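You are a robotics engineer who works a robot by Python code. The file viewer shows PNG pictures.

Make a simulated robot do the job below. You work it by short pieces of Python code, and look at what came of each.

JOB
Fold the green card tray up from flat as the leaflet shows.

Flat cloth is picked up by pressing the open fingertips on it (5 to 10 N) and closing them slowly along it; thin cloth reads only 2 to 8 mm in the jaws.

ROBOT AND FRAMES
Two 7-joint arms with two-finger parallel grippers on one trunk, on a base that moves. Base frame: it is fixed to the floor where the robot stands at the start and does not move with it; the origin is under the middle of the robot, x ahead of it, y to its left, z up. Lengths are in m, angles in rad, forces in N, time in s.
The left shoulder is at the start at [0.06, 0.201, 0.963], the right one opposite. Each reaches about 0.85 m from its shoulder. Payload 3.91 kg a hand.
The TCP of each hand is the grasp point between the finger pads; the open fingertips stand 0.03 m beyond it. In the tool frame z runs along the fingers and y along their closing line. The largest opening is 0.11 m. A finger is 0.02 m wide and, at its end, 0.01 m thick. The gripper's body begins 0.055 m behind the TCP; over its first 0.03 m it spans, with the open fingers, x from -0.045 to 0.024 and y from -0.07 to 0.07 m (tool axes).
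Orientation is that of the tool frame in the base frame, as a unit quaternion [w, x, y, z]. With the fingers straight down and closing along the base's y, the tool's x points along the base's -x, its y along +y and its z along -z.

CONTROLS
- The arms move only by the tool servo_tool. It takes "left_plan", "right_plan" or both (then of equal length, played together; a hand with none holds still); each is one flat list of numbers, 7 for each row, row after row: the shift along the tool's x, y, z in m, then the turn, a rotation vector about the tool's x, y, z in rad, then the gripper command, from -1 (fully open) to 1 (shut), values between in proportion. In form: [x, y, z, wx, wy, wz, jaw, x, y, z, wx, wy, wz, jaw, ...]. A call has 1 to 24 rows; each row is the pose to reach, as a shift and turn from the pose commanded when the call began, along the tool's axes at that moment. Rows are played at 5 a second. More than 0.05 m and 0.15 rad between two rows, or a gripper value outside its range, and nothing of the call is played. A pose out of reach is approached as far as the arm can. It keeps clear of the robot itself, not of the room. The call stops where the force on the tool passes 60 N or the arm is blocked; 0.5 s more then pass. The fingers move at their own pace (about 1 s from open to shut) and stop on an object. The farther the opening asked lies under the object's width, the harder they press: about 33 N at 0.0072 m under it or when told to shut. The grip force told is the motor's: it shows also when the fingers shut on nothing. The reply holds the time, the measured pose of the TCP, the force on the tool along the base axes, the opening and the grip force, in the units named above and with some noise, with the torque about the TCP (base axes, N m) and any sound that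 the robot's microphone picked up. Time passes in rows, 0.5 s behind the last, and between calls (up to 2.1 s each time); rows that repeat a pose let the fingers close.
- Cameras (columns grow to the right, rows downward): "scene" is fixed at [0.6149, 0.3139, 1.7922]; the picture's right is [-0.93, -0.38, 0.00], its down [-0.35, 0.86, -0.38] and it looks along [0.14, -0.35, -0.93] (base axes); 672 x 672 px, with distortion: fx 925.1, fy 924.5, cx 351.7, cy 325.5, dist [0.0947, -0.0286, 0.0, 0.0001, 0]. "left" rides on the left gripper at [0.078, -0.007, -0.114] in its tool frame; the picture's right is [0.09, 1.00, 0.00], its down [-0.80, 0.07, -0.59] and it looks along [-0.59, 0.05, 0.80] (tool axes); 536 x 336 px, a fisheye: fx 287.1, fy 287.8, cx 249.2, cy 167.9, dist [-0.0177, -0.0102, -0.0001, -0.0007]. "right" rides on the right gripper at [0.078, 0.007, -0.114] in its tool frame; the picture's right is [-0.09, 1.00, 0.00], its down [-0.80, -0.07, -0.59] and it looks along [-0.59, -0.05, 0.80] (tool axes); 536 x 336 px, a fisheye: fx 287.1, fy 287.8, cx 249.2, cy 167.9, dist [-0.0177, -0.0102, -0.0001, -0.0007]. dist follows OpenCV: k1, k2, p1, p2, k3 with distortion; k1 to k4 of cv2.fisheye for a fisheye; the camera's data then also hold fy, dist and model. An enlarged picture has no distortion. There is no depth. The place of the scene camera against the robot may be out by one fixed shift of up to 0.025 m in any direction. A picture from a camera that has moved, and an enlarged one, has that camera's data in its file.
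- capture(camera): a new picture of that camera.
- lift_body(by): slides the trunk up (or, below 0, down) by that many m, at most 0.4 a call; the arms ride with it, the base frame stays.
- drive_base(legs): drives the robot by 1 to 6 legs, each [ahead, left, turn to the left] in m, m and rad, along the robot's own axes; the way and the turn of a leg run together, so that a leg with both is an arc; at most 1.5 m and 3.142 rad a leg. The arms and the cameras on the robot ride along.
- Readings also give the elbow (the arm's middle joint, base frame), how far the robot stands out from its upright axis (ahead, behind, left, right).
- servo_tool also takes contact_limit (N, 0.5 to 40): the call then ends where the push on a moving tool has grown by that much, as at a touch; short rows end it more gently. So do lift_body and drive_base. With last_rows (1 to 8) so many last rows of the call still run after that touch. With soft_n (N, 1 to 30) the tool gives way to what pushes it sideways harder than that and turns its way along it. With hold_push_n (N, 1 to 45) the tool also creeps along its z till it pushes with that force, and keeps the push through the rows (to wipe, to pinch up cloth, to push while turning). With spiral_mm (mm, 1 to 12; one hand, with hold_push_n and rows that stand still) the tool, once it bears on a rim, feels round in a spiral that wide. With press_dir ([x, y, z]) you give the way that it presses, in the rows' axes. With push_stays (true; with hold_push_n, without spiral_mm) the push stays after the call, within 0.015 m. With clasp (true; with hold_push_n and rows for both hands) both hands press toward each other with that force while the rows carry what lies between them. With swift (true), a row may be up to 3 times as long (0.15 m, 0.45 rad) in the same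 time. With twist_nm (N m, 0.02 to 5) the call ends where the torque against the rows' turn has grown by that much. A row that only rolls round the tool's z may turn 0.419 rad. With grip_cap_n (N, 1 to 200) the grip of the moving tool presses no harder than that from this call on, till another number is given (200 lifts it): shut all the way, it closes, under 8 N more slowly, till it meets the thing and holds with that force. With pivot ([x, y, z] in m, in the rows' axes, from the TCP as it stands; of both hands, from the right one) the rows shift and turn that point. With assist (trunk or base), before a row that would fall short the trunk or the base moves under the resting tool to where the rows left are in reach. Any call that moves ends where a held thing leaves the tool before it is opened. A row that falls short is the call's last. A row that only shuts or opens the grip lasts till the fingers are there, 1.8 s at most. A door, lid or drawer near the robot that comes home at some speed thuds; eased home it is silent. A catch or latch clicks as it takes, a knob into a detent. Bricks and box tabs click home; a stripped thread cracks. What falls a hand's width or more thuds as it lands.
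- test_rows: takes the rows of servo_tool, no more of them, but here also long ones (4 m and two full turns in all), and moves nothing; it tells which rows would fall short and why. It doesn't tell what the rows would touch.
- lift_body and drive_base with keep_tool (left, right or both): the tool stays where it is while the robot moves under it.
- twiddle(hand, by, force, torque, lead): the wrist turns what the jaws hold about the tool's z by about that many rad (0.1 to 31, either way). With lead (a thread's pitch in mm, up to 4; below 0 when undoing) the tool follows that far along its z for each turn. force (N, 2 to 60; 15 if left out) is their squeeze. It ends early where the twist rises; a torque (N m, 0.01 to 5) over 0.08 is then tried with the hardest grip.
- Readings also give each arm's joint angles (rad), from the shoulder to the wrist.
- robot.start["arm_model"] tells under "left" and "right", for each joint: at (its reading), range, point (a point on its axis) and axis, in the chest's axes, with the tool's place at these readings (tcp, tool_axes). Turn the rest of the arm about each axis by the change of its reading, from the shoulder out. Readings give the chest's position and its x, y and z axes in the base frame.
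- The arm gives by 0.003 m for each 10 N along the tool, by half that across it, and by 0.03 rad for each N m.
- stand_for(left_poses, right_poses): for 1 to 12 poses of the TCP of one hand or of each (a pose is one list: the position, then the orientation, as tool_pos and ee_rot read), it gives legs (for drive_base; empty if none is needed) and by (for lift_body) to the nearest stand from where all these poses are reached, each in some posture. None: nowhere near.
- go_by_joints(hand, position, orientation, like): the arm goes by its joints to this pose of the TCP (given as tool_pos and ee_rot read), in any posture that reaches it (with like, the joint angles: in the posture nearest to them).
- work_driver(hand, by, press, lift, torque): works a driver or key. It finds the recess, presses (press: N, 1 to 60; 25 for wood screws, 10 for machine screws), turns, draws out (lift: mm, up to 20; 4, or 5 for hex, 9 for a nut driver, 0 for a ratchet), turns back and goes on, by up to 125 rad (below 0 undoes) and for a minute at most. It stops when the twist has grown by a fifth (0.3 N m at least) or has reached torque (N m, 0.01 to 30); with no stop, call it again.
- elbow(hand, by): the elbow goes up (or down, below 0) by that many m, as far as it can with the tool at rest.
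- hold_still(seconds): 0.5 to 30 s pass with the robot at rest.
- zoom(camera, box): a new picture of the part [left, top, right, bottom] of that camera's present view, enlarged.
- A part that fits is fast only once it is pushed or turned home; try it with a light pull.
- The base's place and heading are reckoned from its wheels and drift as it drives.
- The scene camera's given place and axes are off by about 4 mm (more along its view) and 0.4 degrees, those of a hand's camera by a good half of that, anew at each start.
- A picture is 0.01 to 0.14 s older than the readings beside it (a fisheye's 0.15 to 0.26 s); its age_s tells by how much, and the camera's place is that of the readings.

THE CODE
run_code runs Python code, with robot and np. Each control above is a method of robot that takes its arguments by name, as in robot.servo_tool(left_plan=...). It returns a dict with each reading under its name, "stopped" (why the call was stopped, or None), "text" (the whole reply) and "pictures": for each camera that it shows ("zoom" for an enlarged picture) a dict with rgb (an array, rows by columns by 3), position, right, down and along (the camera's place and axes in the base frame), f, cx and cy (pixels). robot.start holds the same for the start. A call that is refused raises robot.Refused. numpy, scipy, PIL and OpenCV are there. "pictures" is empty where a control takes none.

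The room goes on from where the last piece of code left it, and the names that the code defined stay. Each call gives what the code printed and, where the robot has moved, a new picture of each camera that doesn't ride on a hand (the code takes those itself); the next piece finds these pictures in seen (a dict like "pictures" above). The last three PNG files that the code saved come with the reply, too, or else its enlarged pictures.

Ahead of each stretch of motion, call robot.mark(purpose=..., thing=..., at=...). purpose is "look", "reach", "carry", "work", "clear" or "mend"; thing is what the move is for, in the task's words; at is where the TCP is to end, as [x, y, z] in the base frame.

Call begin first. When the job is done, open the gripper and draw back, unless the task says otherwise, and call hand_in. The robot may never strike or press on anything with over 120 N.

Request:
begin()

```text
The code runs in /workdir/runs/start0.
t: 0.0
left_tool_pos: [0.3592, 0.1141, 1.2161]
left_ee_rot: [-0.001, 0.0, 1.0, -0.001]
left_contact_force: [0.6, 0.7, 0.2]
left_wrist_torque: [0.02, 0.01, 0.02]
left_width: 0.1104
left_finger_force: 0.0
left_joint angles: [-0.681, 0.234, -0.005, 1.103, -0.3, 2.011, 0.576]
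left_elbow: [0.1219, 0.2693, 1.2907]
right_tool_pos: [0.4008, -0.1954, 1.2085]
right_ee_rot: [0.0, 0.0, 1.0, 0.001]
right_contact_force: [-0.4, 0.2, 0.0]
right_wrist_torque: [0.0, -0.01, 0.05]
right_width: 0.11
right_finger_force: 0.1
right_joint angles: [-0.33, 0.229, 0.155, 1.044, -0.38, 2.011, 0.346]
right_elbow: [0.1346, -0.2885, 1.2777]
trunk travel left (down, up): [-0.407, 0.183]
robot x, y, heading: [-0.0011, 0.0015, -0.004]
stands out: [0.449, 0.287, 0.347, 0.366]
chest position: [0.0017, 0.0001, 0.9635]
chest axes: [[1.0, 0.0, -0.0014], [0.0, 1.0, 0.0002], [0.0014, -0.0002, 1.0]]
at 0 s; pictures: scene
```

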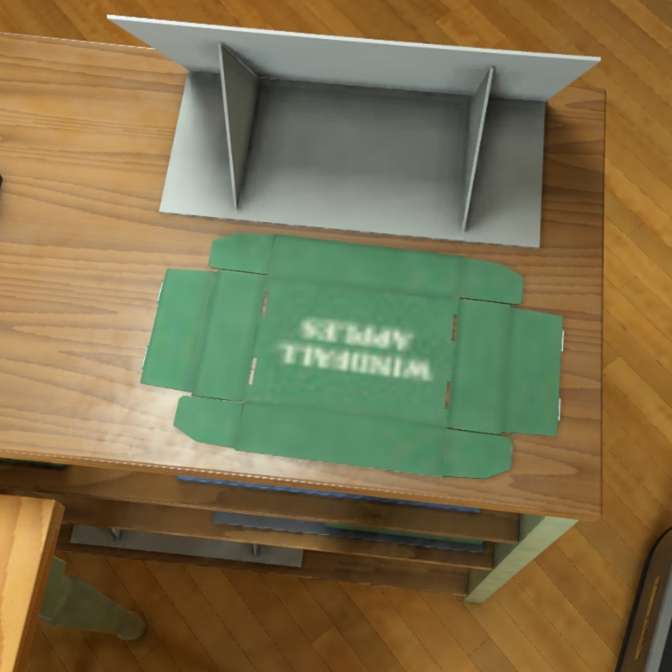

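```python
from PIL import Image
import cv2
print(robot.start.keys())
for k,v in robot.start.items():
    if k not in ('pictures','text'): print(k, v)
P={}
for c in ['left','right','scene']:
    r=robot.capture(camera=c)
    p=r['pictures'][c]; P[c]=p
    print(c,{k:v for k,v in p.items() if k!='rgb'})
    Image.fromarray(p['rgb']).resize((p['rgb'].shape[1]*2,p['rgb'].shape[0]*2),Image.LANCZOS).save(c+'.png')
```

```text
dict_keys(['stopped', 'text', 't', 'left_tool_pos', 'left_ee_rot', 'left_contact_force', 'left_wrist_torque', 'left_width', 'left_finger_force', 'left_joint angles', 'left_elbow', 'right_tool_pos', 'right_ee_rot', 'right_contact_force', 'right_wrist_torque', 'right_width', 'right_finger_force', 'right_joint angles', 'right_elbow', 'trunk travel left (down, up)', 'robot x, y, heading', 'stands out', 'chest position', 'chest axes', 'pictures', 'arm_model'])
stopped None
t 0.0
left_tool_pos [0.3592, 0.1141, 1.2161]
left_ee_rot [-0.001, 0.0, 1.0, -0.001]
left_contact_force [0.6, 0.7, 0.2]
left_wrist_torque [0.02, 0.01, 0.02]
left_width 0.1104
left_finger_force 0.0
left_joint angles [-0.681, 0.234, -0.005, 1.103, -0.3, 2.011, 0.576]
left_elbow [0.1219, 0.2693, 1.2907]
right_tool_pos [0.4008, -0.1954, 1.2085]
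right_ee_rot [0.0, 0.0, 1.0, 0.001]
right_contact_force [-0.4, 0.2, 0.0]
right_wrist_torque [0.0, -0.01, 0.05]
right_width 0.11
right_finger_force 0.1
right_joint angles [-0.33, 0.229, 0.155, 1.044, -0.38, 2.011, 0.346]
right_elbow [0.1346, -0.2885, 1.2777]
trunk travel left (down, up) [-0.407, 0.183]
robot x, y, heading [-0.0011, 0.0015, -0.004]
stands out [0.449, 0.287, 0.347, 0.366]
chest position [0.0017, 0.0001, 0.9635]
chest axes [[1.0, 0.0, -0.0014], [0.0, 1.0, 0.0002], [0.0014, -0.0002, 1.0]]
arm_model {'left': {'at': [-0.68033, 0.23387, -0.00541, 1.10357, -0.29932, 2.0101, 0.57509], 'range': [[-2.25147, 2.25147], [-1.46608, 2.05949], [-2.56563, 2.56563], [0.03491, 2.6529], [-2.86234, 2.86234], [-2.00713, 2.00713], [-3.00197, 3.00197]], 'point': [[0.0589, 0.1464, -0.1509], [0.0587, 0.2016, 0.0003], [0.0768, 0.2215, 0.098], [0.1191, 0.2681, 0.3261], [0.1949, 0.2189, 0.3687], [0.3559, 0.1146, 0.4593], [0.356, 0.1145, 0.3893]], 'axis': [[-0.0013, 0.3431, 0.9393], [0.6295, 0.7301, -0.2658], [-0.1789, -0.1967, -0.964], [0.6254, 0.7337, -0.2658], [-0.7587, 0.492, -0.4269], [0.5438, 0.8393, 0.001], [-0.002, 0.0002, 1.0]], 'slides': [False, False, False, False, False, False, False], 'tcp': [0.3563, 0.1145, 0.2543], 'tool_axes': [[-1.0, -0.0002, -0.002], [-0.0002, 1.0, -0.0002], [0.002, -0.0002, -1.0]]}, 'right': {'at': [-0.32917, 0.22916, 0.15533, 1.04388, -0.38135, 2.00992, 0.34523], 'range': [[-2.25147, 2.25147], [-1.46608, 2.05949], [-2.56563, 2.56563], [0.03491, 2.6529], [-2.86234, 2.86234], [-2.00713, 2.00713], [-3.00197, 3.00197]], 'point': [[0.0589, -0.1461, -0.1509], [0.0587, -0.2012, 0.0003], [0.0803, -0.2281, 0.0957], [0.1309, -0.2907, 0.3182], [0.2159, -0.2603, 0.3608], [0.3965, -0.1956, 0.4515], [0.3967, -0.1956, 0.3815]], 'axis': [[0.0013, 0.3427, -0.9394],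 [-0.3238, 0.889, 0.3239], [0.2137, -0.2648, 0.9403], [-0.4625, 0.8204, 0.3361], [0.8512, 0.3048, 0.4272], [-0.337, 0.9415, -0.0004], [0.0022, 0.0004, -1.0]], 'slides': [False, False, False, False, False, False, False], 'tcp': [0.397, -0.1955, 0.2465], 'tool_axes': [[-1.0, 0.0015, -0.0022], [0.0015, 1.0, 0.0004], [0.0022, 0.0004, -1.0]]}}
left {'position': array([0.2829, 0.1078, 1.3311]), 'right': array([-0.0882,  0.9961,  0.002 ]), 'down': array([0.8015, 0.0697, 0.5939]), 'along': array([ 0.5915,  0.054 , -0.8045]), 'f': 287.1, 'cx': 249.2, 'cy': 167.9, 'fy': 287.8, 'dist': array([-0.0177, -0.0102, -0.0001, -0.0007]), 'model': 'fisheye', 'age_s': 0.174}
right {'position': array([ 0.3232, -0.1889,  1.3221]), 'right': array([ 8.90e-02,  9.96e-01, -4.00e-04]), 'down': array([ 0.8014, -0.0714,  0.5939]), 'along': array([ 0.5915, -0.0532, -0.8045]), 'f': 287.1, 'cx': 249.2, 'cy': 167.9, 'fy': 287.8, 'dist': array([-0.0177, -0.0102, -0.0001, -0.0007]), 'model': 'fisheye', 'age_s': 0.217}
scene {'position': array([0.6149, 0.3139, 1.7922]), 'right': array([-0.9257, -0.3783,  0.    ]), 'down': array([-0.3503,  0.8571, -0.3779]), 'along': array([ 0.1429, -0.3498, -0.9259]), 'f': 925.1, 'cx': 351.7, 'cy': 325.5, 'fy': 924.5, 'dist': array([ 0.0947, -0.0286,  0.    ,  0.0001,  0.    ]), 'model': 'radial', 'age_s': 0.102}
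at 0 s; pictures: left.png, right.png, scene.png
```

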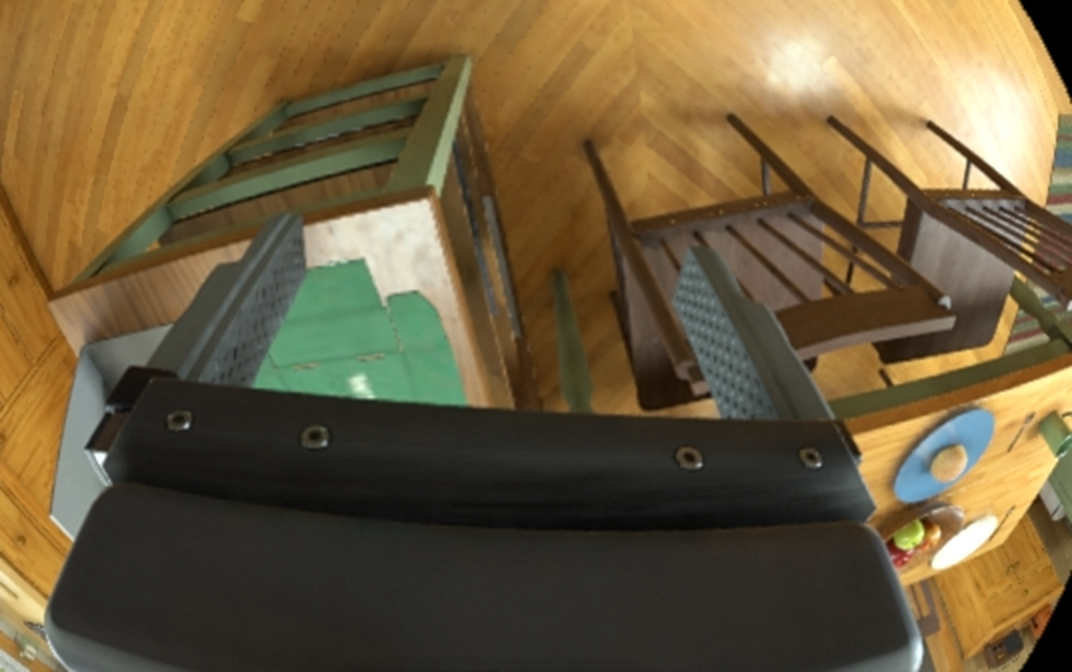

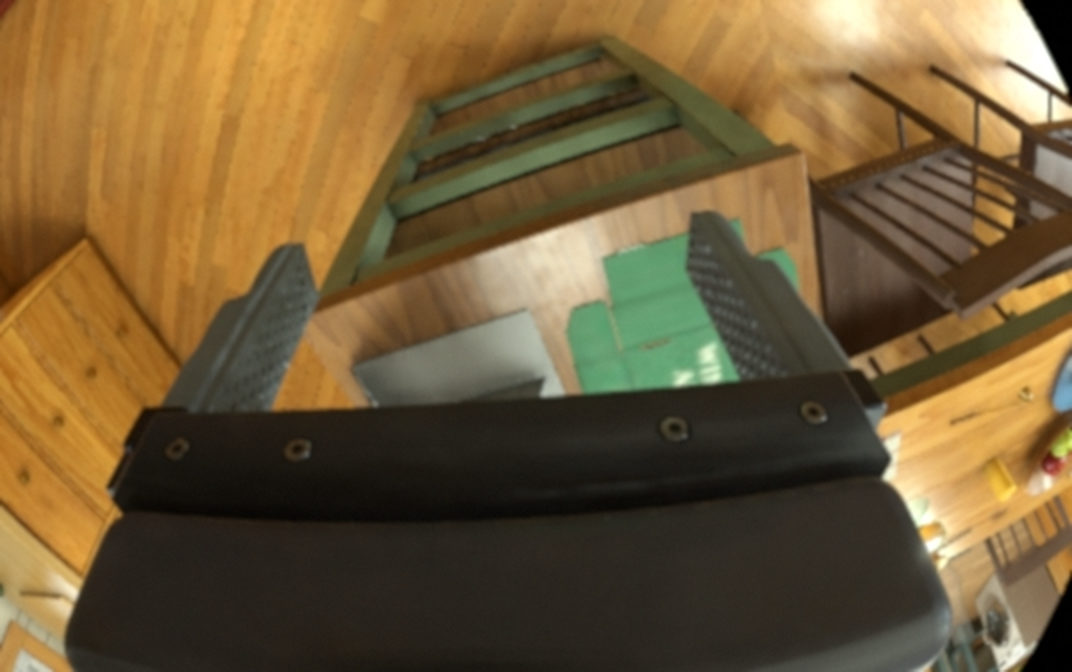

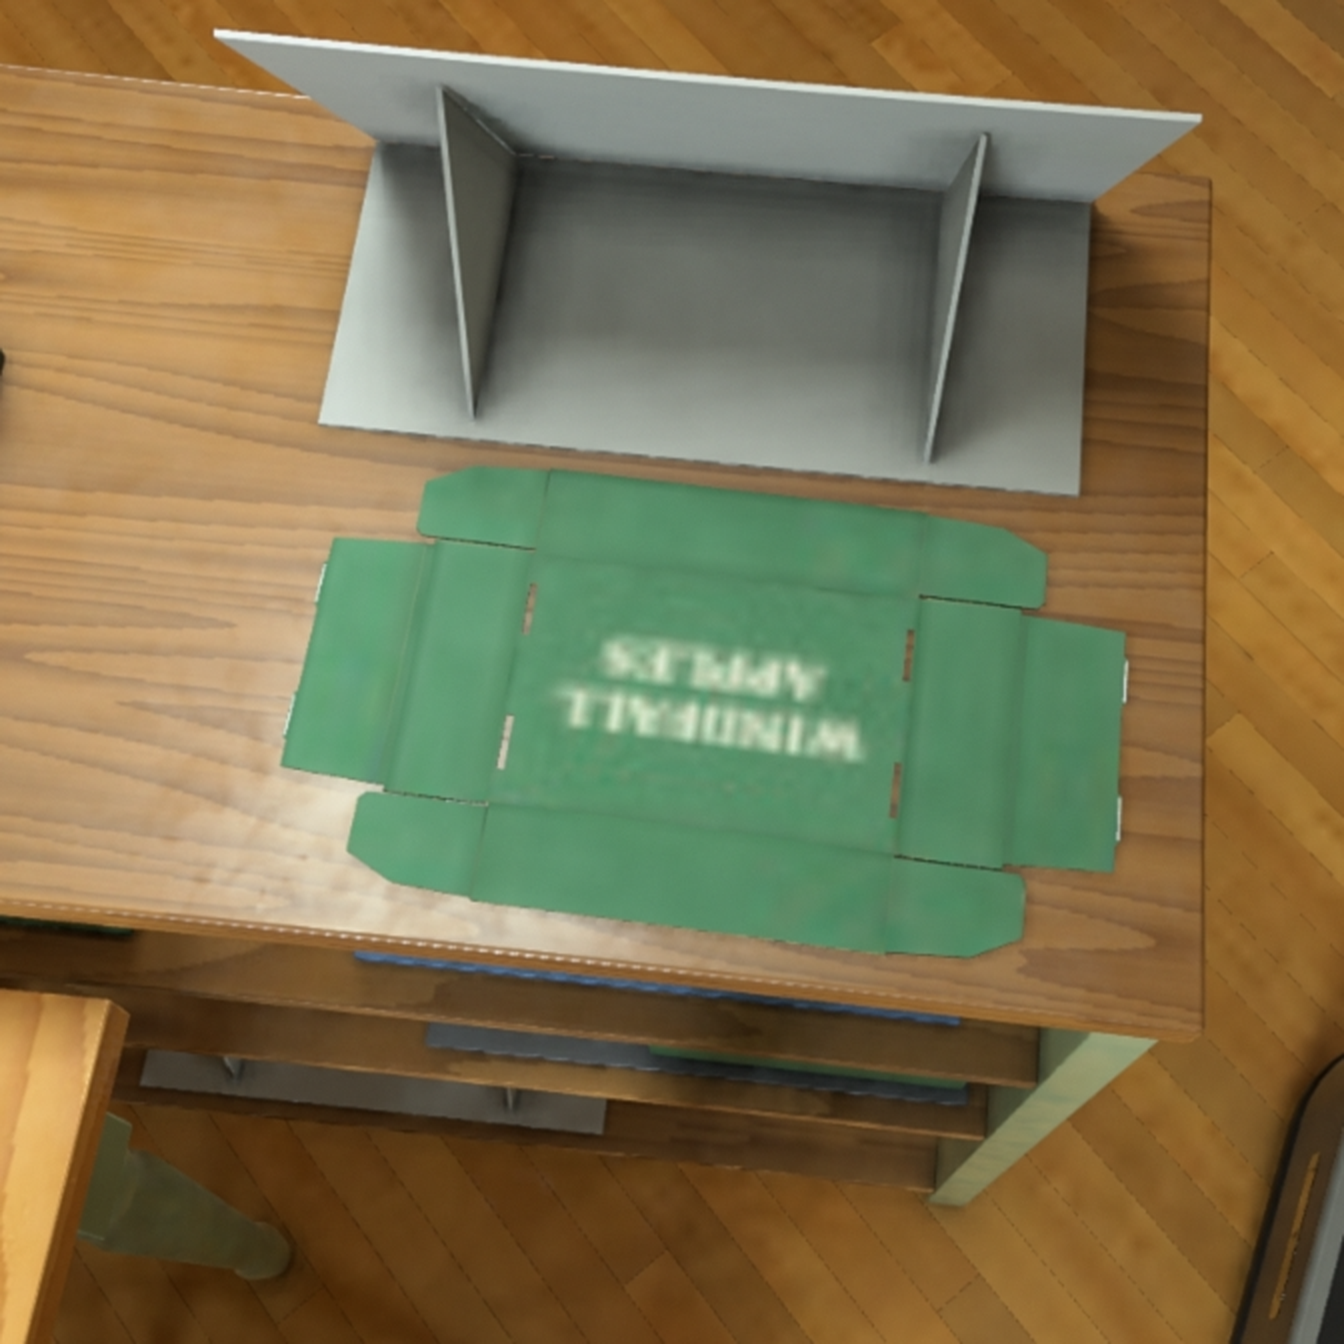

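```python
def sv(p,name,s=1):
    im=Image.fromarray(p['rgb'])
    if s!=1: im=im.resize((int(im.width*s),int(im.height*s)),Image.LANCZOS)
    im.save(name)
Z={}
for n,(c,b) in {'a':('scene',[120,210,360,450]),'b':('scene',[380,240,620,480]),'c':('right',[170,90,430,220])}.items():
    r=robot.zoom(camera=c,box=b); Z[n]=r['pictures']['zoom']; print({k:v for k,v in Z[n].items() if k!='rgb'},Z[n]['rgb'].shape)
    sv(Z[n],n+'.png',1.5)
```

```text
{'position': array([0.6149, 0.3139, 1.7922]), 'right': array([-0.9257, -0.3783,  0.    ]), 'down': array([-0.3503,  0.8571, -0.3779]), 'along': array([ 0.1429, -0.3498, -0.9259]), 'f': 2592.6, 'cx': 647.0, 'cy': 323.3, 'age_s': 0.102} (672, 672, 3)
{'position': array([0.6149, 0.3139, 1.7922]), 'right': array([-0.9257, -0.3783,  0.    ]), 'down': array([-0.3503,  0.8571, -0.3779]), 'along': array([ 0.1429, -0.3498, -0.9259]), 'f': 2594.4, 'cx': -76.9, 'cy': 239.6, 'age_s': 0.102} (672, 672, 3)
{'position': array([ 0.3232, -0.1889,  1.3221]), 'right': array([ 8.90e-02,  9.96e-01, -4.00e-04]), 'down': array([ 0.8014, -0.0714,  0.5939]), 'along': array([ 0.5915, -0.0532, -0.8045]), 'f': 508.5, 'cx': 147.9, 'cy': 296.3, 'age_s': 0.217} (536, 536, 3)
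at 0 s; pictures: a.png, b.png, c.png
```

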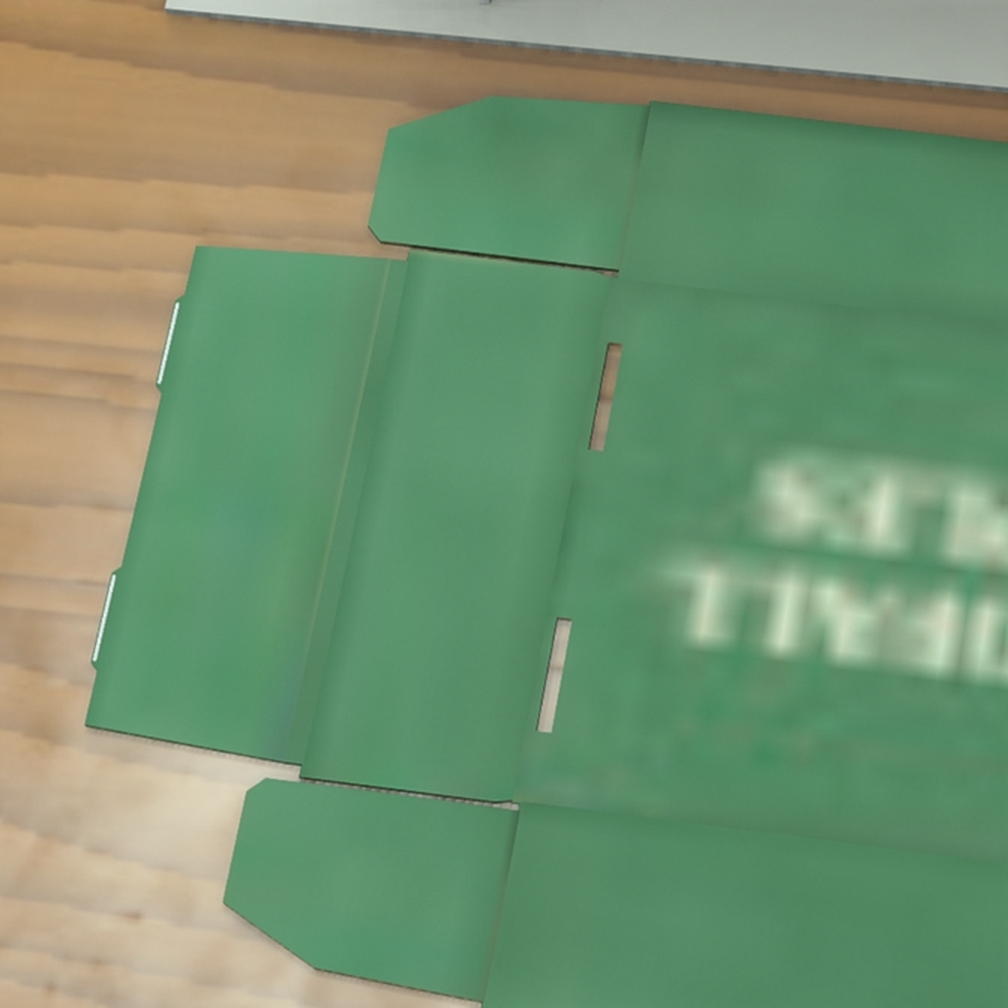

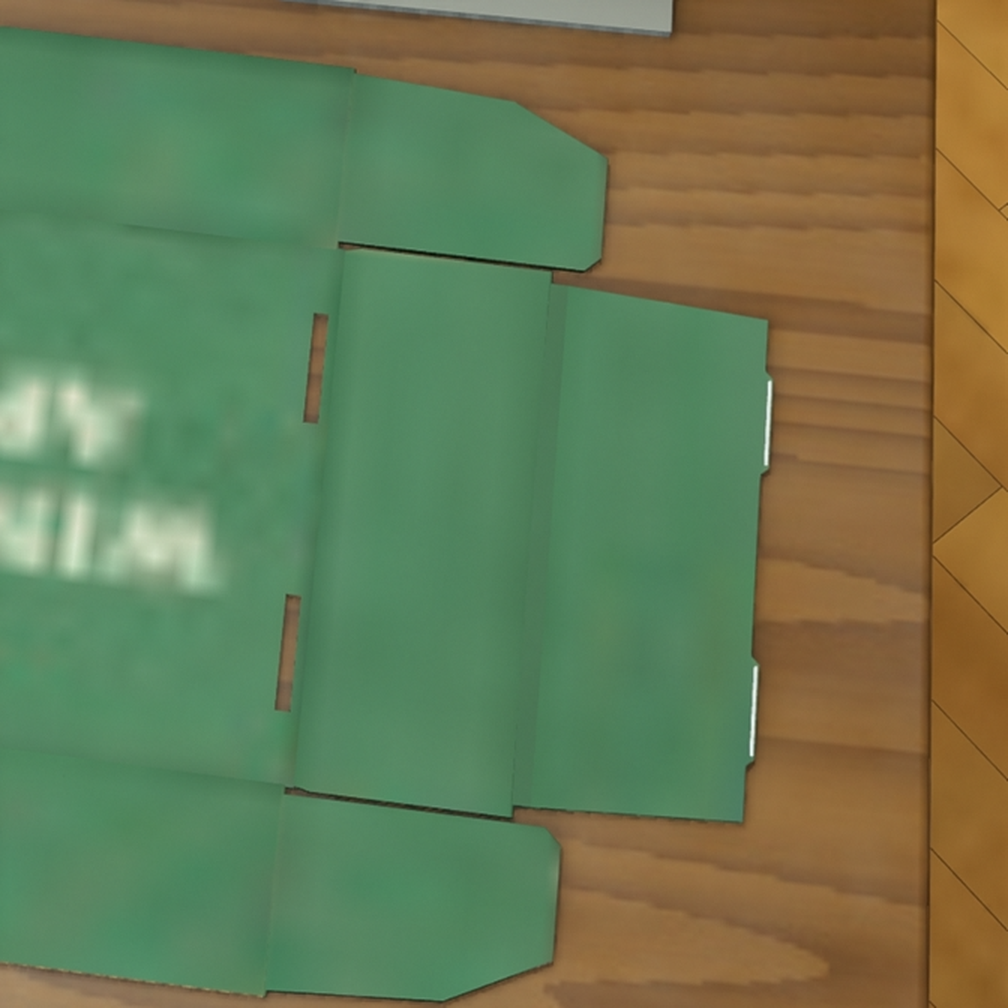

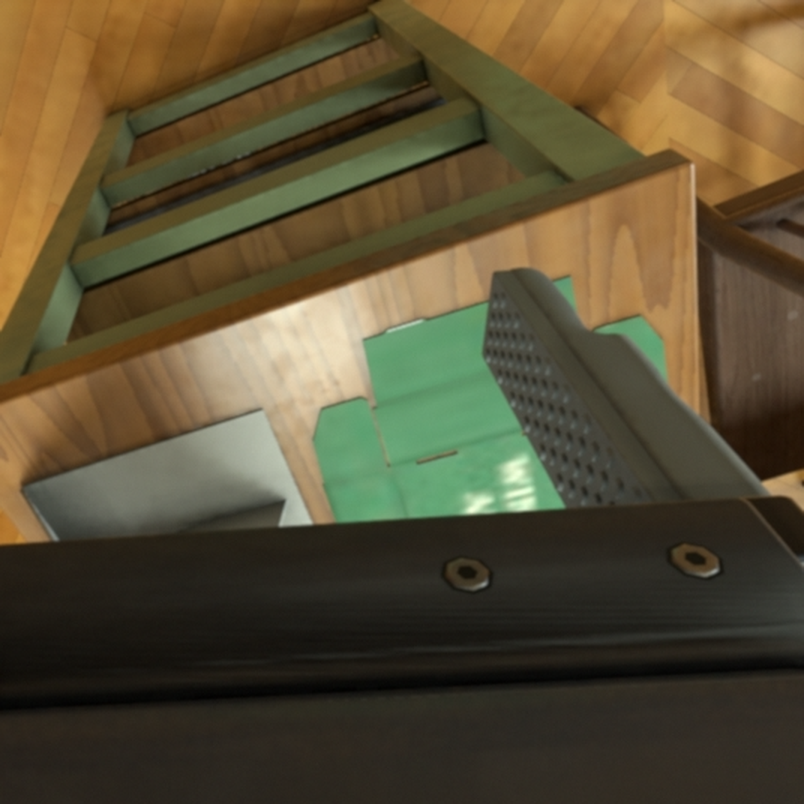

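```python
def ray(p,u,v):
    if 'model' in p and p.get('model')=='fisheye':
        K=np.array([[p['f'],0,p['cx']],[0,p['fy'],p['cy']],[0,0,1]])
        x,y=cv2.fisheye.undistortPoints(np.array([[[u,v]]],float),K,np.array(p['dist'],float))[0,0]
    elif 'dist' in p:
        K=np.array([[p['f'],0,p['cx']],[0,p['fy'],p['cy']],[0,0,1]])
        x,y=cv2.undistortPoints(np.array([[[u,v]]],float),K,np.array(p['dist'],float))[0,0]
    else:
        x,y=(u-p['cx'])/p['f'],(v-p['cy'])/p['f']
    d=x*np.array(p['right'])+y*np.array(p['down'])+np.array(p['along'])
    return np.array(p['position']),d/np.linalg.norm(d)
def onz(p,u,v,z):
    o,d=ray(p,u,v); return o+d*(z-o[2])/d[2]
def tri(*rays):
    A=np.zeros((3,3));b=np.zeros(3)
    for o,d in rays:
        M=np.eye(3)-np.outer(d,d);A+=M;b+=M@o
    x=np.linalg.solve(A,b)
    return x,[np.linalg.norm(np.cross(x-o,d)) for o,d in rays]
def proj(p,X):
    X=np.atleast_2d(X)-np.array(p['position'])
    c=np.c_[X@p['right'],X@p['down'],X@p['along']]
    if p.get('model')=='fisheye':
        r=np.hypot(c[:,0],c[:,1]);th=np.arctan2(r,c[:,2]);k=p['dist']
        td=th*(1+k[0]*th**2+k[1]*th**4+k[2]*th**6+k[3]*th**8)
        return np.c_[p['f']*td*c[:,0]/r+p['cx'],p['fy']*td*c[:,1]/r+p['cy']]
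    x=c[:,0]/c[:,2];y=c[:,1]/c[:,2]
    if 'dist' in p:
        k=p['dist'];r2=x*x+y*y;s=1+k[0]*r2+k[1]*r2*r2
        return np.c_[p['f']*x*s+p['cx'],p['fy']*y*s+p['cy']]
    return np.c_[p['f']*x+p['cx'],p['f']*y+p['cy']]
np.set_printoptions(precision=4,suppress=True,linewidth=150)
def zr(n,u,v,s=1.5): return ray(Z[n],(u+.5)/s-.5,(v+.5)/s-.5)
print('flap corner -y',tri(zr('b',768,320),zr('c',363,339)))
print('slot',tri(zr('b',317,368),zr('c',437,457)))
print('stand corner',tri(zr('b',672,33),zr('c',263,409)))
print('flap corner +y',tri(zr('b',743,822),zr('c',570,276),ray(P['left'],363/2,258/2)))
print('table corner',tri(ray(P['scene'],1203/2,1031/2),zr('c',694,163),ray(P['left'],431/2,195/2)))
print('table corner2',tri(ray(P['scene'],1212/2,180/2),ray(P['right'],310/2,315/2),ray(P['left'],52/2,300/2)))
```

```text
flap corner -y (array([ 0.5561, -0.1194,  0.9001]), [np.float64(0.004137217379653252), np.float64(0.004137217379653288)])
slot (array([ 0.6555, -0.0658,  0.8978]), [np.float64(0.003994401614439161), np.float64(0.003994401614439166)])
stand corner (array([ 0.6019, -0.1848,  0.9028]), [np.float64(0.003285417757539524), np.float64(0.003285417757539373)])
flap corner +y (array([0.5264, 0.0068, 0.896 ]), [np.float64(0.006522548989022216), np.float64(0.007078552353135708), np.float64(0.005053169952555887)])
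table corner (array([0.465 , 0.0649, 0.8927]), [np.float64(0.007759894278717912), np.float64(0.008234405008344452), np.float64(0.004982430368989091)])
table corner2 (array([ 0.5957, -0.3903,  0.8992]), [np.float64(0.01116333618484309), np.float64(0.0015313948315619694), np.float64(0.009816982995714268)])
at 0 s; pictures: none, as the robot has not moved
```

```python
zt=0.897
def zz(n,u,v,z=zt+0.002,s=1.5): return onz(Z[n],(u+.5)/s-.5,(v+.5)/s-.5,z)
pts={'far base -y':('a',620,275),'far base +y':('a',518,805),'near base -y':('b',341,247),'near base +y':('b',287,790),
'far wall top -y':('a',651,101),'near wall top -y':('b',355,69),'far wall top +y':('a',483,1000),'near wall top +y':('b',266,993),
'far ear -y a':('a',491,97),'far ear -y b':('a',388,130),'far ear -y c':('a',369,229),'far ear -y d':('a',381,242),
'far ear +y a':('a',316,968),'far ear +y b':('a',224,903),'far ear +y c':('a',246,792),'far ear +y d':('a',266,779),
'near ear -y a':('b',515,101),'near ear -y b':('b',607,158),'near ear -y c':('b',602,259),'near ear -y d':('b',586,271),
'near ear +y a':('b',444,1000),'near ear +y b':('b',553,962),'near ear +y c':('b',560,846),'near ear +y d':('b',546,827),
'far end top -y':('a',409,252),'far end top +y':('a',301,777),'far inner start -y':('a',390,260),'far inner start +y':('a',284,761),'far inner end -y':('a',197,247),'far inner end +y':('a',86,724),
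'near end top -y':('b',552,272),'near end top +y':('b',513,817),'near inner start -y':('b',568,287),'near inner start +y':('b',531,807),'near inner end -y':('b',768,320),'near inner end +y':('b',743,822),
'near slot1 a':('b',314,314),'near slot1 b':('b',328,315),'near slot1 c':('b',304,422),'near slot2 a':('b',287,595),'near slot2 c':('b',275,710),
'near tab1 a':('b',772,380),'near tab1 b':('b',768,466),
}
W={k:zz(*v) for k,v in pts.items()}
c=np.mean([W[k] for k in ['far base -y','far base +y','near base -y','near base +y']],0)
u=(W['far base -y']+W['far base +y']-W['near base -y']-W['near base +y']);u/=np.linalg.norm(u);v=np.array([-u[1],u[0],0])
print(c,u,np.degrees(np.arctan2(u[1],u[0])))
for k,x in W.items(): print(k,x,np.round([(x-c)@u*1000,(x-c)@v*1000],1))
for k,(a,b) in {'table near +y':(1203,1031),'table near -y':(1212,180),'table edge +y':(0,900),'table edge -y':(0,66),'stand near':(1080,494),'stand far':(319,423),'stand near back':(1091,204),'stand far back':(376,143)}.items():
    x=onz(P['scene'],a/2,b/2,zt);print(k,x,np.round([(x-c)@u*1000,(x-c)@v*1000],1))
for z in [1.0,1.1,1.2,1.25]:
    print(z,onz(P['scene'],1200/2,117/2,z),onz(P['scene'],215/2,33/2,z))
print('other table',onz(P['scene'],125/2,1015/2,0.75))
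```

```text
[ 0.74   -0.0004  0.899 ] [0.9676 0.2524 0.    ] 14.620626795318344
far base -y [ 0.8569 -0.0432  0.899 ] [102.3 -70.9]
far base +y [0.822  0.0943 0.899 ] [103.2  70.9]
near base -y [ 0.6584 -0.0951  0.899 ] [-102.9  -71. ]
near base +y [0.6228 0.0424 0.899 ] [-102.6   71. ]
far wall top -y [ 0.8698 -0.0916  0.899 ] [ 102.6 -121. ]
near wall top -y [ 0.6719 -0.1433  0.899 ] [-102.  -121.1]
far wall top +y [0.8095 0.141  0.899 ] [102.9 119.3]
near wall top +y [0.6106 0.0901 0.899 ] [-102.4  120.3]
far ear -y a [ 0.9086 -0.077   0.899 ] [ 143.8 -116.7]
far ear -y b [ 0.9292 -0.0583  0.899 ] [ 168.4 -103.7]
far ear -y c [ 0.9214 -0.0308  0.899 ] [167.9 -75.2]
far ear -y d [ 0.917  -0.0287  0.899 ] [164.1 -72. ]
far ear +y a [0.8493 0.1489 0.899 ] [143.4 116.9]
far ear +y b [0.8765 0.1429 0.899 ] [168.2 104.2]
far ear +y c [0.8839 0.1161 0.899 ] [168.6  76.4]
far ear +y d [0.8809 0.1113 0.899 ] [164.5  72.5]
near ear -y a [ 0.6311 -0.1502  0.899 ] [-143.2 -117.4]
near ear -y b [ 0.6043 -0.1438  0.899 ] [-167.5 -104.5]
near ear -y c [ 0.5967 -0.1167  0.899 ] [-168.   -76.4]
near ear -y d [ 0.5994 -0.1121  0.899 ] [-164.2  -72.6]
near ear +y a [0.5717 0.076  0.899 ] [-143.5  116.4]
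near ear +y b [0.5512 0.0579 0.899 ] [-168.   104.1]
near ear +y c [0.5585 0.0309 0.899 ] [-167.7   76.1]
near ear +y d [0.563  0.0278 0.899 ] [-164.2   71.9]
far end top -y [ 0.9092 -0.0288  0.899 ] [156.6 -70.2]
far end top +y [0.8733 0.1077 0.899 ] [156.2  70.9]
far inner start -y [ 0.9127 -0.0249  0.899 ] [160.9 -67.4]
far inner start +y [0.8788 0.1056 0.899 ] [161.1  67.5]
far inner end -y [ 0.9597 -0.0097  0.899 ] [210.3 -64.4]
far inner end +y [0.9273 0.1152 0.899 ] [210.4  64.6]
near end top -y [ 0.6072 -0.1086  0.899 ] [-155.8  -71.2]
near end top +y [0.571  0.0284 0.899 ] [-156.2   70.5]
near inner start -y [ 0.6022 -0.1062  0.899 ] [-160.1  -67.6]
near inner start +y [0.5679 0.0245 0.899 ] [-160.3   67.5]
near inner end -y [ 0.5533 -0.1166  0.899 ] [-210.   -65.3]
near inner end +y [0.5203 0.009  0.899 ] [-210.2   64.5]
near slot1 a [ 0.6585 -0.0753  0.899 ] [-97.8 -52. ]
near slot1 b [ 0.6551 -0.0764  0.899 ] [-101.3  -52.1]
near slot1 c [ 0.6509 -0.0472  0.899 ] [-98.  -22.9]
near slot2 a [ 0.6394 -0.0034  0.899 ] [-98.1  22.5]
near slot2 c [0.6322 0.0249 0.899 ] [-97.9  51.7]
near tab1 a [ 0.5476 -0.1015  0.899 ] [-211.7  -49.3]
near tab1 b [ 0.5417 -0.0794  0.899 ] [-211.8  -26.4]
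table near +y [0.458 0.067 0.897] [-255.9  136.4]
table near -y [ 0.593 -0.406  0.897] [-244.6 -355.4]
table edge +y [1.0216 0.2275 0.897 ] [330.  149.5]
table edge -y [ 1.275  -0.2114  0.897 ] [ 464.4 -339.2]
stand near [ 0.5998 -0.1857  0.897 ] [-182.4 -143.9]
stand far [ 0.9988 -0.0696  0.897 ] [ 232.9 -132.2]
stand near back [ 0.6521 -0.3651  0.897 ] [-177.2 -330.7]
stand far back [ 1.0505 -0.2481  0.897 ] [ 237.9 -318.1]
1.0 [ 0.6126 -0.3582  1.    ] [ 1.1078 -0.2134  1.    ]
1.1 [ 0.6129 -0.2733  1.1   ] [ 1.0456 -0.1468  1.1   ]
1.2 [ 0.6132 -0.1885  1.2   ] [ 0.9834 -0.0803  1.2   ]
1.25 [ 0.6133 -0.1461  1.25  ] [ 0.9523 -0.047   1.25  ]
other table [0.9911 0.2448 0.75  ]
at 0 s; pictures: none, as the robot has not moved
```

```python
R_,L_=P['right'],P['left']
print('cab corner floor',onz(R_,87/2,240/2,0),onz(R_,185/2,365/2,0),onz(R_,0,320/2,0))
for z in [0.5,0.8,1.0]: print(z,onz(R_,87/2,240/2,z),onz(R_,185/2,365/2,z),onz(R_,0,320/2,z))
print('table legs',onz(R_,607/2,38/2,0),onz(R_,420/2,102/2,0),onz(L_,468/2,57/2,0),onz(L_,283/2,103/2,0), onz(P['scene'],950/2,1205/2,0))
print('chair legs',onz(L_,588/2,141/2,0),onz(L_,730/2,116/2,0),onz(R_,852/2,75/2,0))
print('chair top',tri(ray(L_,945/2,305/2),ray(R_,1010/2,160/2)), tri(ray(L_,692/2,385/2),ray(R_,955/2,310/2)))
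for z in [0.1,0.2,0.3,0.4]: print('base',z,onz(P['scene'],1290/2,1110/2,z),onz(P['scene'],1240/2,1340/2,z))
r=robot.zoom(camera='right',box=[0,60,200,330]);sv(r['pictures']['zoom'],'a.png',1.5)
r=robot.zoom(camera='left',box=[250,20,536,300]);sv(r['pictures']['zoom'],'b.png',1.5)
r=robot.zoom(camera='left',box=[110,80,260,215]);sv(r['pictures']['zoom'],'c.png',1.5)
```

```text
cab corner floor [ 0.8134 -1.5187  0.    ] [ 1.323  -1.3345  0.    ] [ 1.0448 -2.2208  0.    ]
0.5 [ 0.628  -1.0158  0.5   ] [ 0.9449 -0.9012  0.5   ] [ 0.7719 -1.4524  0.5   ]
0.8 [ 0.5168 -0.7141  0.8   ] [ 0.718  -0.6413  0.8   ] [ 0.6081 -0.9913  0.8   ]
1.0 [ 0.4426 -0.5129  1.    ] [ 0.5668 -0.468   1.    ] [ 0.499  -0.6839  1.    ]
table legs [0.4892 0.0411 0.    ] [ 0.6094 -0.3976  0.    ] [0.4875 0.0595 0.    ] [ 0.6099 -0.3847  0.    ] [0.4712 0.0629 0.    ]
chair legs [0.6651 0.3604 0.    ] [0.5426 0.7068 0.    ] [0.5485 0.7023 0.    ]
chair top (array([0.4777, 0.5006, 0.8922]), [np.float64(0.09759186882818227), np.float64(0.09759186882818223)]) (array([0.682 , 0.3684, 0.8533]), [np.float64(0.002433726602422166), np.float64(0.002433726602422315)])
base 0.1 [ 0.2291 -0.1153  0.1   ] [0.2195 0.0848 0.1   ]
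base 0.2 [ 0.2519 -0.0899  0.2   ] [0.2429 0.0984 0.2   ]
base 0.3 [ 0.2747 -0.0645  0.3   ] [0.2662 0.1119 0.3   ]
base 0.4 [ 0.2975 -0.0392  0.4   ] [0.2896 0.1254 0.4   ]
at 0 s; pictures: a.png, b.png, c.png
```

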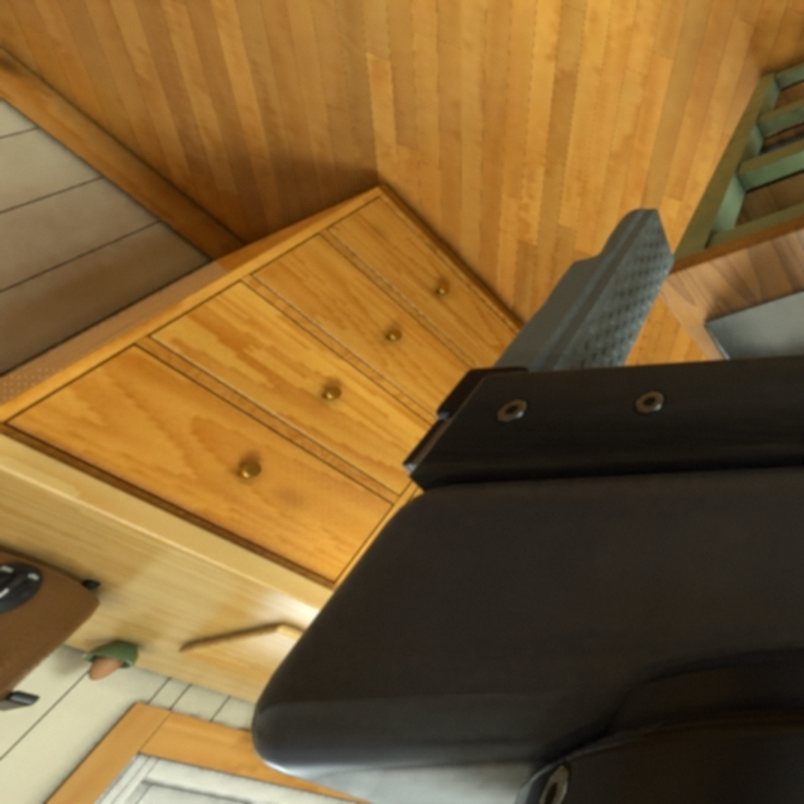

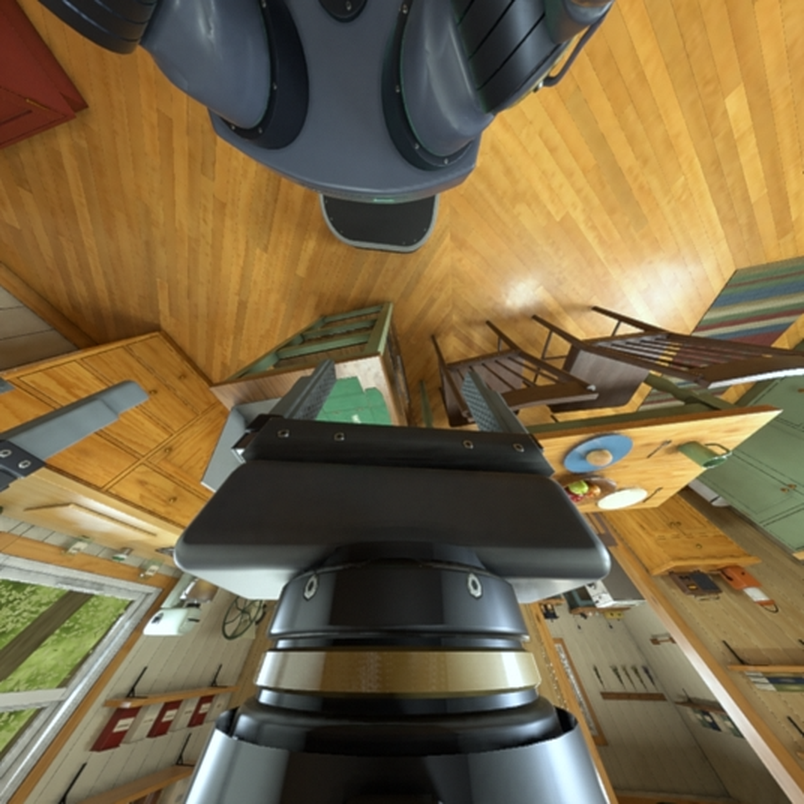

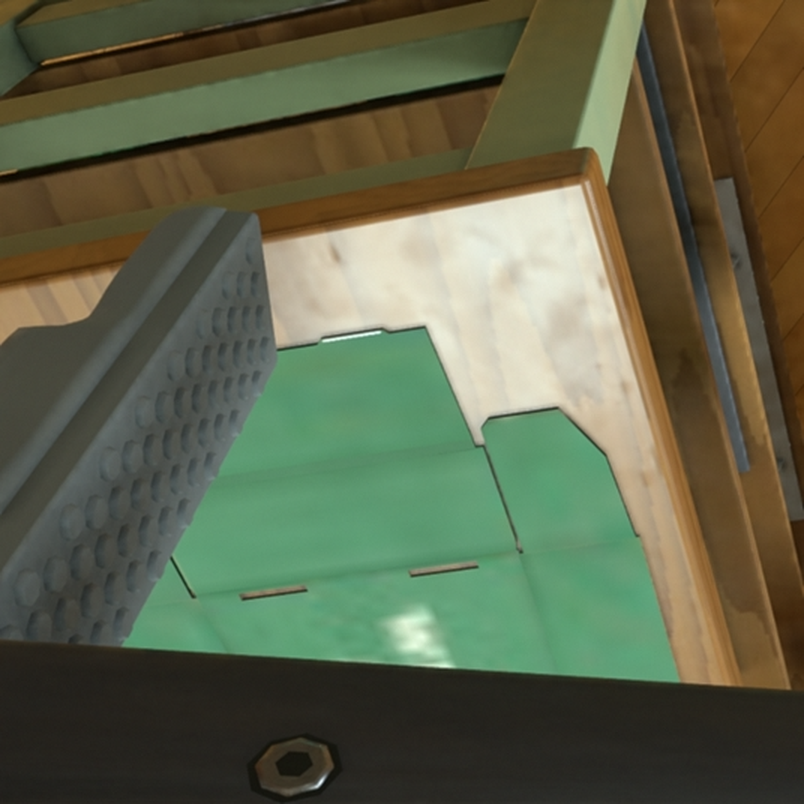

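```python
from scipy.spatial.transform import Rotation as Ro, Slerp
from scipy.optimize import least_squares
AM=robot.start['arm_model']
def q2R(q): return Ro.from_quat([q[1],q[2],q[3],q[0]]).as_matrix()
def R2q(R):
    q=Ro.from_matrix(R).as_quat(); return [q[3],q[0],q[1],q[2]]
def rv(a): return Ro.from_rotvec(np.array(a,float)).as_matrix()
S=dict(robot.start)
def fk(h,q,chest=None,allp=False):
    m=AM[h]; R=np.eye(3);t=np.zeros(3);pts=[]
    for i in range(7):
        a=np.array(m['axis'][i]);a=a/np.linalg.norm(a);p=np.array(m['point'][i])
        pts.append(R@p+t)
        Ri=rv(a*(q[i]-m['at'][i]));ti=p-Ri@p
        t=R@ti+t;R=R@Ri
    cp=np.array(S['chest position']) if chest is None else np.array(chest)
    CA=np.array(S['chest axes']).T
    T=cp+CA@(R@np.array(m['tcp'])+t);RR=CA@R@np.array(m['tool_axes']).T
    if allp: return T,RR,[cp+CA@p for p in pts]
    return T,RR
print(fk('left',S['left_joint angles']),fk('right',S['right_joint angles']))
def ik(h,p,R,q0=None,chest=None):
    q0=np.array(S[h+'_joint angles'] if q0 is None else q0);rg=np.array(AM[h]['range'])
    q0=np.clip(q0,rg[:,0]+.021,rg[:,1]-.021)
    def f(q):
        T,RR=fk(h,q,chest); return np.r_[(T-p)*10,Ro.from_matrix(RR@R.T).as_rotvec()*2,(q-q0)*0.01]
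    s=least_squares(f,q0,bounds=(rg[:,0]+.02,rg[:,1]-.02))
    T,RR=fk(h,s.x,chest)
    return s.x,np.linalg.norm(T-p),np.linalg.norm(Ro.from_matrix(RR@R.T).as_rotvec())
R0=np.array([[-1,0,0],[0,1,0],[0,0,-1.]])
bc=np.array([0.833,-0.24,1.027]);bn=np.array([0.221,-0.847,0.485])
def campose(cam,tgt,off=np.radians(20),roll=0):
    d=tgt-cam;d/=np.linalg.norm(d)
    yaw=np.arctan2(d[1],d[0]);tilt=np.arccos(-d[2])
    R=rv(d*roll)@rv([0,0,yaw])@rv([0,-(tilt-off),0])@R0
    return cam-R@np.array([0.078,0.007,-0.114]),R
for lift in [0,0.12]:
  ch=np.array(S['chest position'])+[0,0,lift]
  for cam in [(0.45,-0.55,1.2),(0.5,-0.55,1.15),(0.45,-0.62,1.1),(0.4,-0.62,1.2),(0.55,-0.5,1.25),(0.52,-0.55,1.25),(0.55,-0.55,1.1),(0.5,-0.6,1.1)]:
    cam=np.array(cam);p,R=campose(cam,bc)
    d=cam-bc
    for roll in [0,0.8,-0.8]:
        p,R=campose(cam,bc,roll=roll)
        q,e,er=ik('right',p,R,chest=ch)
        print(lift,cam,roll,'ang',round(np.degrees(np.arccos(d@bn/np.linalg.norm(d)))),p,round(e,3),round(er,3),q.round(2))
```

```text
(array([0.3582, 0.1144, 1.2175]), array([[-1.    , -0.0005,  0.0008],
       [-0.0005,  1.    ,  0.0007],
       [-0.0008,  0.0007, -1.    ]])) (array([ 0.3987, -0.1951,  1.2095]), array([[-1.    ,  0.0012, -0.0004],
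       [ 0.0012,  1.    ,  0.0013],
       [ 0.0004,  0.0013, -1.    ]]))
0 [ 0.45 -0.55  1.2 ] 0 ang 60 [ 0.5614 -0.4689  1.188 ] 0.0 0.0 [ 0.68  0.58  0.51  0.43  0.16  1.63 -1.07]
0 [ 0.45 -0.55  1.2 ] 0.8 ang 60 [ 0.5715 -0.4896  1.1735] 0.015 0.071 [ 0.65  0.82  0.69  0.05  0.14  1.9  -0.31]
0 [ 0.45 -0.55  1.2 ] -0.8 ang 60 [ 0.5432 -0.4492  1.183 ] 0.0 0.0 [ 0.58  0.21  0.09  1.08  0.53  1.11 -2.04]
0 [ 0.5  -0.55  1.15] 0 ang 58 [ 0.6059 -0.461   1.1482] 0.0 0.0 [ 0.65  0.73  0.6   0.35  0.13  1.6  -1.13]
0 [ 0.5  -0.55  1.15] 0.8 ang 58 [ 0.6182 -0.4802  1.1333] 0.02 0.101 [ 0.63  0.93  0.72  0.05  0.15  1.81 -0.4 ]
0 [ 0.5  -0.55  1.15] -0.8 ang 58 [ 0.5866 -0.4424  1.143 ] 0.0 0.0 [ 0.83  0.37  0.49  1.06  0.45  1.01 -2.08]
0 [ 0.45 -0.62  1.1 ] 0 ang 60 [ 0.5523 -0.5283  1.1161] 0.0 0.0 [ 0.93  0.73  0.68  0.46  0.3   1.61 -1.33]
0 [ 0.45 -0.62  1.1 ] 0.8 ang 60 [ 0.5667 -0.5458  1.1008] 0.02 0.097 [ 0.82  0.97  0.81  0.05  0.24  1.9  -0.53]
0 [ 0.45 -0.62  1.1 ] -0.8 ang 60 [ 0.533  -0.5099  1.1107] 0.0 0.0 [ 0.94  0.37  0.25  1.11  0.87  1.2  -2.44]
0 [ 0.4  -0.62  1.2 ] 0 ang 59 [ 0.5084 -0.5342  1.1944] 0.001 0.005 [ 0.76  0.71  0.64  0.05  0.12  1.93 -1.14]
0 [ 0.4  -0.62  1.2 ] 0.8 ang 59 [ 0.5198 -0.5541  1.1796] 0.026 0.122 [ 0.83  0.8   0.77  0.05  0.19  1.98 -0.39]
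0 [ 0.4  -0.62  1.2 ] -0.8 ang 59 [ 0.4896 -0.5152  1.1892] 0.0 0.0 [ 0.77  0.23  0.02  0.97  0.74  1.35 -2.22]
0 [ 0.55 -0.5   1.25] 0 ang 53 [ 0.6526 -0.4152  1.2125] 0.029 0.148 [ 0.31  0.78  0.45  0.05 -0.15  1.7  -0.97]
0 [ 0.55 -0.5   1.25] 0.8 ang 53 [ 0.6621 -0.437   1.1992] 0.049 0.248 [ 0.43  0.84  0.61  0.05 -0.03  1.74 -0.23]
0 [ 0.55 -0.5   1.25] -0.8 ang 53 [ 0.6326 -0.3974  1.2079] 0.0 0.0 [ 0.39  0.58  0.49  0.47 -0.17  1.39 -1.66]
0 [ 0.52 -0.55  1.25] 0 ang 52 [ 0.6208 -0.4601  1.2202] 0.031 0.153 [ 0.43  0.75  0.52  0.05 -0.09  1.75 -1.05]
0 [ 0.52 -0.55  1.25] 0.8 ang 52 [ 0.6316 -0.4809  1.2064] 0.053 0.263 [ 0.54  0.81  0.67  0.05  0.02  1.8  -0.3 ]
0 [ 0.52 -0.55  1.25] -0.8 ang 52 [ 0.6002 -0.4428  1.2154] 0.0 0.0 [ 0.55  0.55  0.54  0.45 -0.05  1.45 -1.78]
0 [ 0.55 -0.55  1.1 ] 0 ang 56 [ 0.648  -0.453   1.1109] 0.002 0.01 [ 0.55  0.96  0.65  0.05  0.11  1.68 -1.21]
0 [ 0.55 -0.55  1.1 ] 0.8 ang 56 [ 0.6628 -0.4701  1.0957] 0.03 0.151 [ 0.61  1.03  0.77  0.05  0.17  1.73 -0.5 ]
0 [ 0.55 -0.55  1.1 ] -0.8 ang 56 [ 0.6276 -0.4357  1.1056] 0.0 0.0 [ 1.08  0.73  1.25  0.99 -0.17  0.95 -1.87]
0 [ 0.5 -0.6  1.1] 0 ang 57 [ 0.5984 -0.5039  1.1142] 0.001 0.003 [ 0.68  0.92  0.69  0.05  0.15  1.77 -1.25]
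0 [ 0.5 -0.6  1.1] 0.8 ang 57 [ 0.6134 -0.5208  1.099 ] 0.029 0.145 [ 0.73  1.    0.81  0.05  0.2   1.82 -0.53]
0 [ 0.5 -0.6  1.1] -0.8 ang 57 [ 0.5783 -0.4863  1.1089] 0.0 0.0 [ 1.28  0.75  1.4   1.   -0.16  1.04 -1.92]
0.12 [ 0.45 -0.55  1.2 ] 0 ang 60 [ 0.5614 -0.4689  1.188 ] 0.0 0.0 [ 0.82  0.49  0.38  0.96  0.37  1.28 -1.35]
0.12 [ 0.45 -0.55  1.2 ] 0.8 ang 60 [ 0.5715 -0.4896  1.1735] 0.0 0.0 [ 0.83  0.8   0.54  0.49  0.31  1.67 -0.55]
0.12 [ 0.45 -0.55  1.2 ] -0.8 ang 60 [ 0.5432 -0.4492  1.183 ] 0.0 0.0 [ 0.71  0.24  0.13  1.41  0.72  0.88 -2.37]
0.12 [ 0.5  -0.55  1.15] 0 ang 58 [ 0.6059 -0.461   1.1482] 0.0 0.0 [ 0.87  0.69  0.61  0.84  0.23  1.24 -1.36]
0.12 [ 0.5  -0.55  1.15] 0.8 ang 58 [ 0.6182 -0.4802  1.1333] 0.002 0.008 [ 0.67  1.09  0.68  0.05  0.16  1.83 -0.56]
0.12 [ 0.5  -0.55  1.15] -0.8 ang 58 [ 0.5866 -0.4424  1.143 ] 0.0 0.0 [ 1.35  0.89  1.57  1.33 -0.64  0.8  -1.62]
0.12 [ 0.45 -0.62  1.1 ] 0 ang 60 [ 0.5523 -0.5283  1.1161] 0.0 0.0 [ 1.09  0.76  0.69  0.82  0.35  1.36 -1.57]
0.12 [ 0.45 -0.62  1.1 ] 0.8 ang 60 [ 0.5667 -0.5458  1.1008] 0.006 0.029 [ 0.85  1.14  0.76  0.05  0.23  1.91 -0.71]
0.12 [ 0.45 -0.62  1.1 ] -0.8 ang 60 [ 0.533  -0.5099  1.1107] 0.0 0.0 [ 1.54  1.12  1.75  1.31 -0.62  0.93 -1.83]
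0.12 [ 0.4  -0.62  1.2 ] 0 ang 59 [ 0.5084 -0.5342  1.1944] 0.0 0.0 [ 1.    0.52  0.41  0.83  0.45  1.49 -1.48]
0.12 [ 0.4  -0.62  1.2 ] 0.8 ang 59 [ 0.5198 -0.5541  1.1796] 0.001 0.008 [ 0.88  0.95  0.82  0.1   0.1   1.99 -0.56]
0.12 [ 0.4  -0.62  1.2 ] -0.8 ang 59 [ 0.4896 -0.5152  1.1892] 0.0 0.0 [ 0.81  0.26 -0.03  1.31  0.87  1.16 -2.55]
0.12 [ 0.55 -0.5   1.25] 0 ang 53 [ 0.6526 -0.4152  1.2125] 0.0 0.0 [ 0.41  0.88  0.45  0.18 -0.1   1.66 -1.06]
0.12 [ 0.55 -0.5   1.25] 0.8 ang 53 [ 0.6621 -0.437   1.1992] 0.023 0.114 [ 0.48  0.99  0.57  0.05 -0.01  1.77 -0.36]
0.12 [ 0.55 -0.5   1.25] -0.8 ang 53 [ 0.6326 -0.3974  1.2079] 0.0 0.0 [ 0.69  0.51  0.65  1.02 -0.14  0.97 -1.73]
0.12 [ 0.52 -0.55  1.25] 0 ang 52 [ 0.6208 -0.4601  1.2202] 0.0 0.0 [ 0.5   0.89  0.49  0.09 -0.05  1.77 -1.16]
0.12 [ 0.52 -0.55  1.25] 0.8 ang 52 [ 0.6316 -0.4809  1.2064] 0.026 0.129 [ 0.58  0.96  0.62  0.05  0.03  1.83 -0.44]
0.12 [ 0.52 -0.55  1.25] -0.8 ang 52 [ 0.6002 -0.4428  1.2154] 0.0 0.0 [ 0.84  0.47  0.65  1.01  0.06  1.04 -1.94]
0.12 [ 0.55 -0.55  1.1 ] 0 ang 56 [ 0.648  -0.453   1.1109] 0.0 0.0 [ 0.81  0.91  0.72  0.63  0.15  1.31 -1.41]
0.12 [ 0.55 -0.55  1.1 ] 0.8 ang 56 [ 0.6628 -0.4701  1.0957] 0.017 0.084 [ 0.66  1.19  0.74  0.05  0.17  1.73 -0.66]
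0.12 [ 0.55 -0.55  1.1 ] -0.8 ang 56 [ 0.6276 -0.4357  1.1056] 0.0 0.0 [ 1.23  1.03  1.49  1.2  -0.54  0.79 -1.82]
0.12 [ 0.5 -0.6  1.1] 0 ang 57 [ 0.5984 -0.5039  1.1142] 0.0 0.0 [ 0.95  0.87  0.72  0.66  0.23  1.39 -1.49]
0.12 [ 0.5 -0.6  1.1] 0.8 ang 57 [ 0.6134 -0.5208  1.099 ] 0.016 0.078 [ 0.77  1.17  0.76  0.05  0.2   1.83 -0.7 ]
0.12 [ 0.5 -0.6  1.1] -0.8 ang 57 [ 0.5783 -0.4863  1.1089] 0.0 0.0 [ 1.39  1.06  1.6   1.21 -0.52  0.9  -1.89]
at 0 s; pictures: none, as the robot has not moved
```

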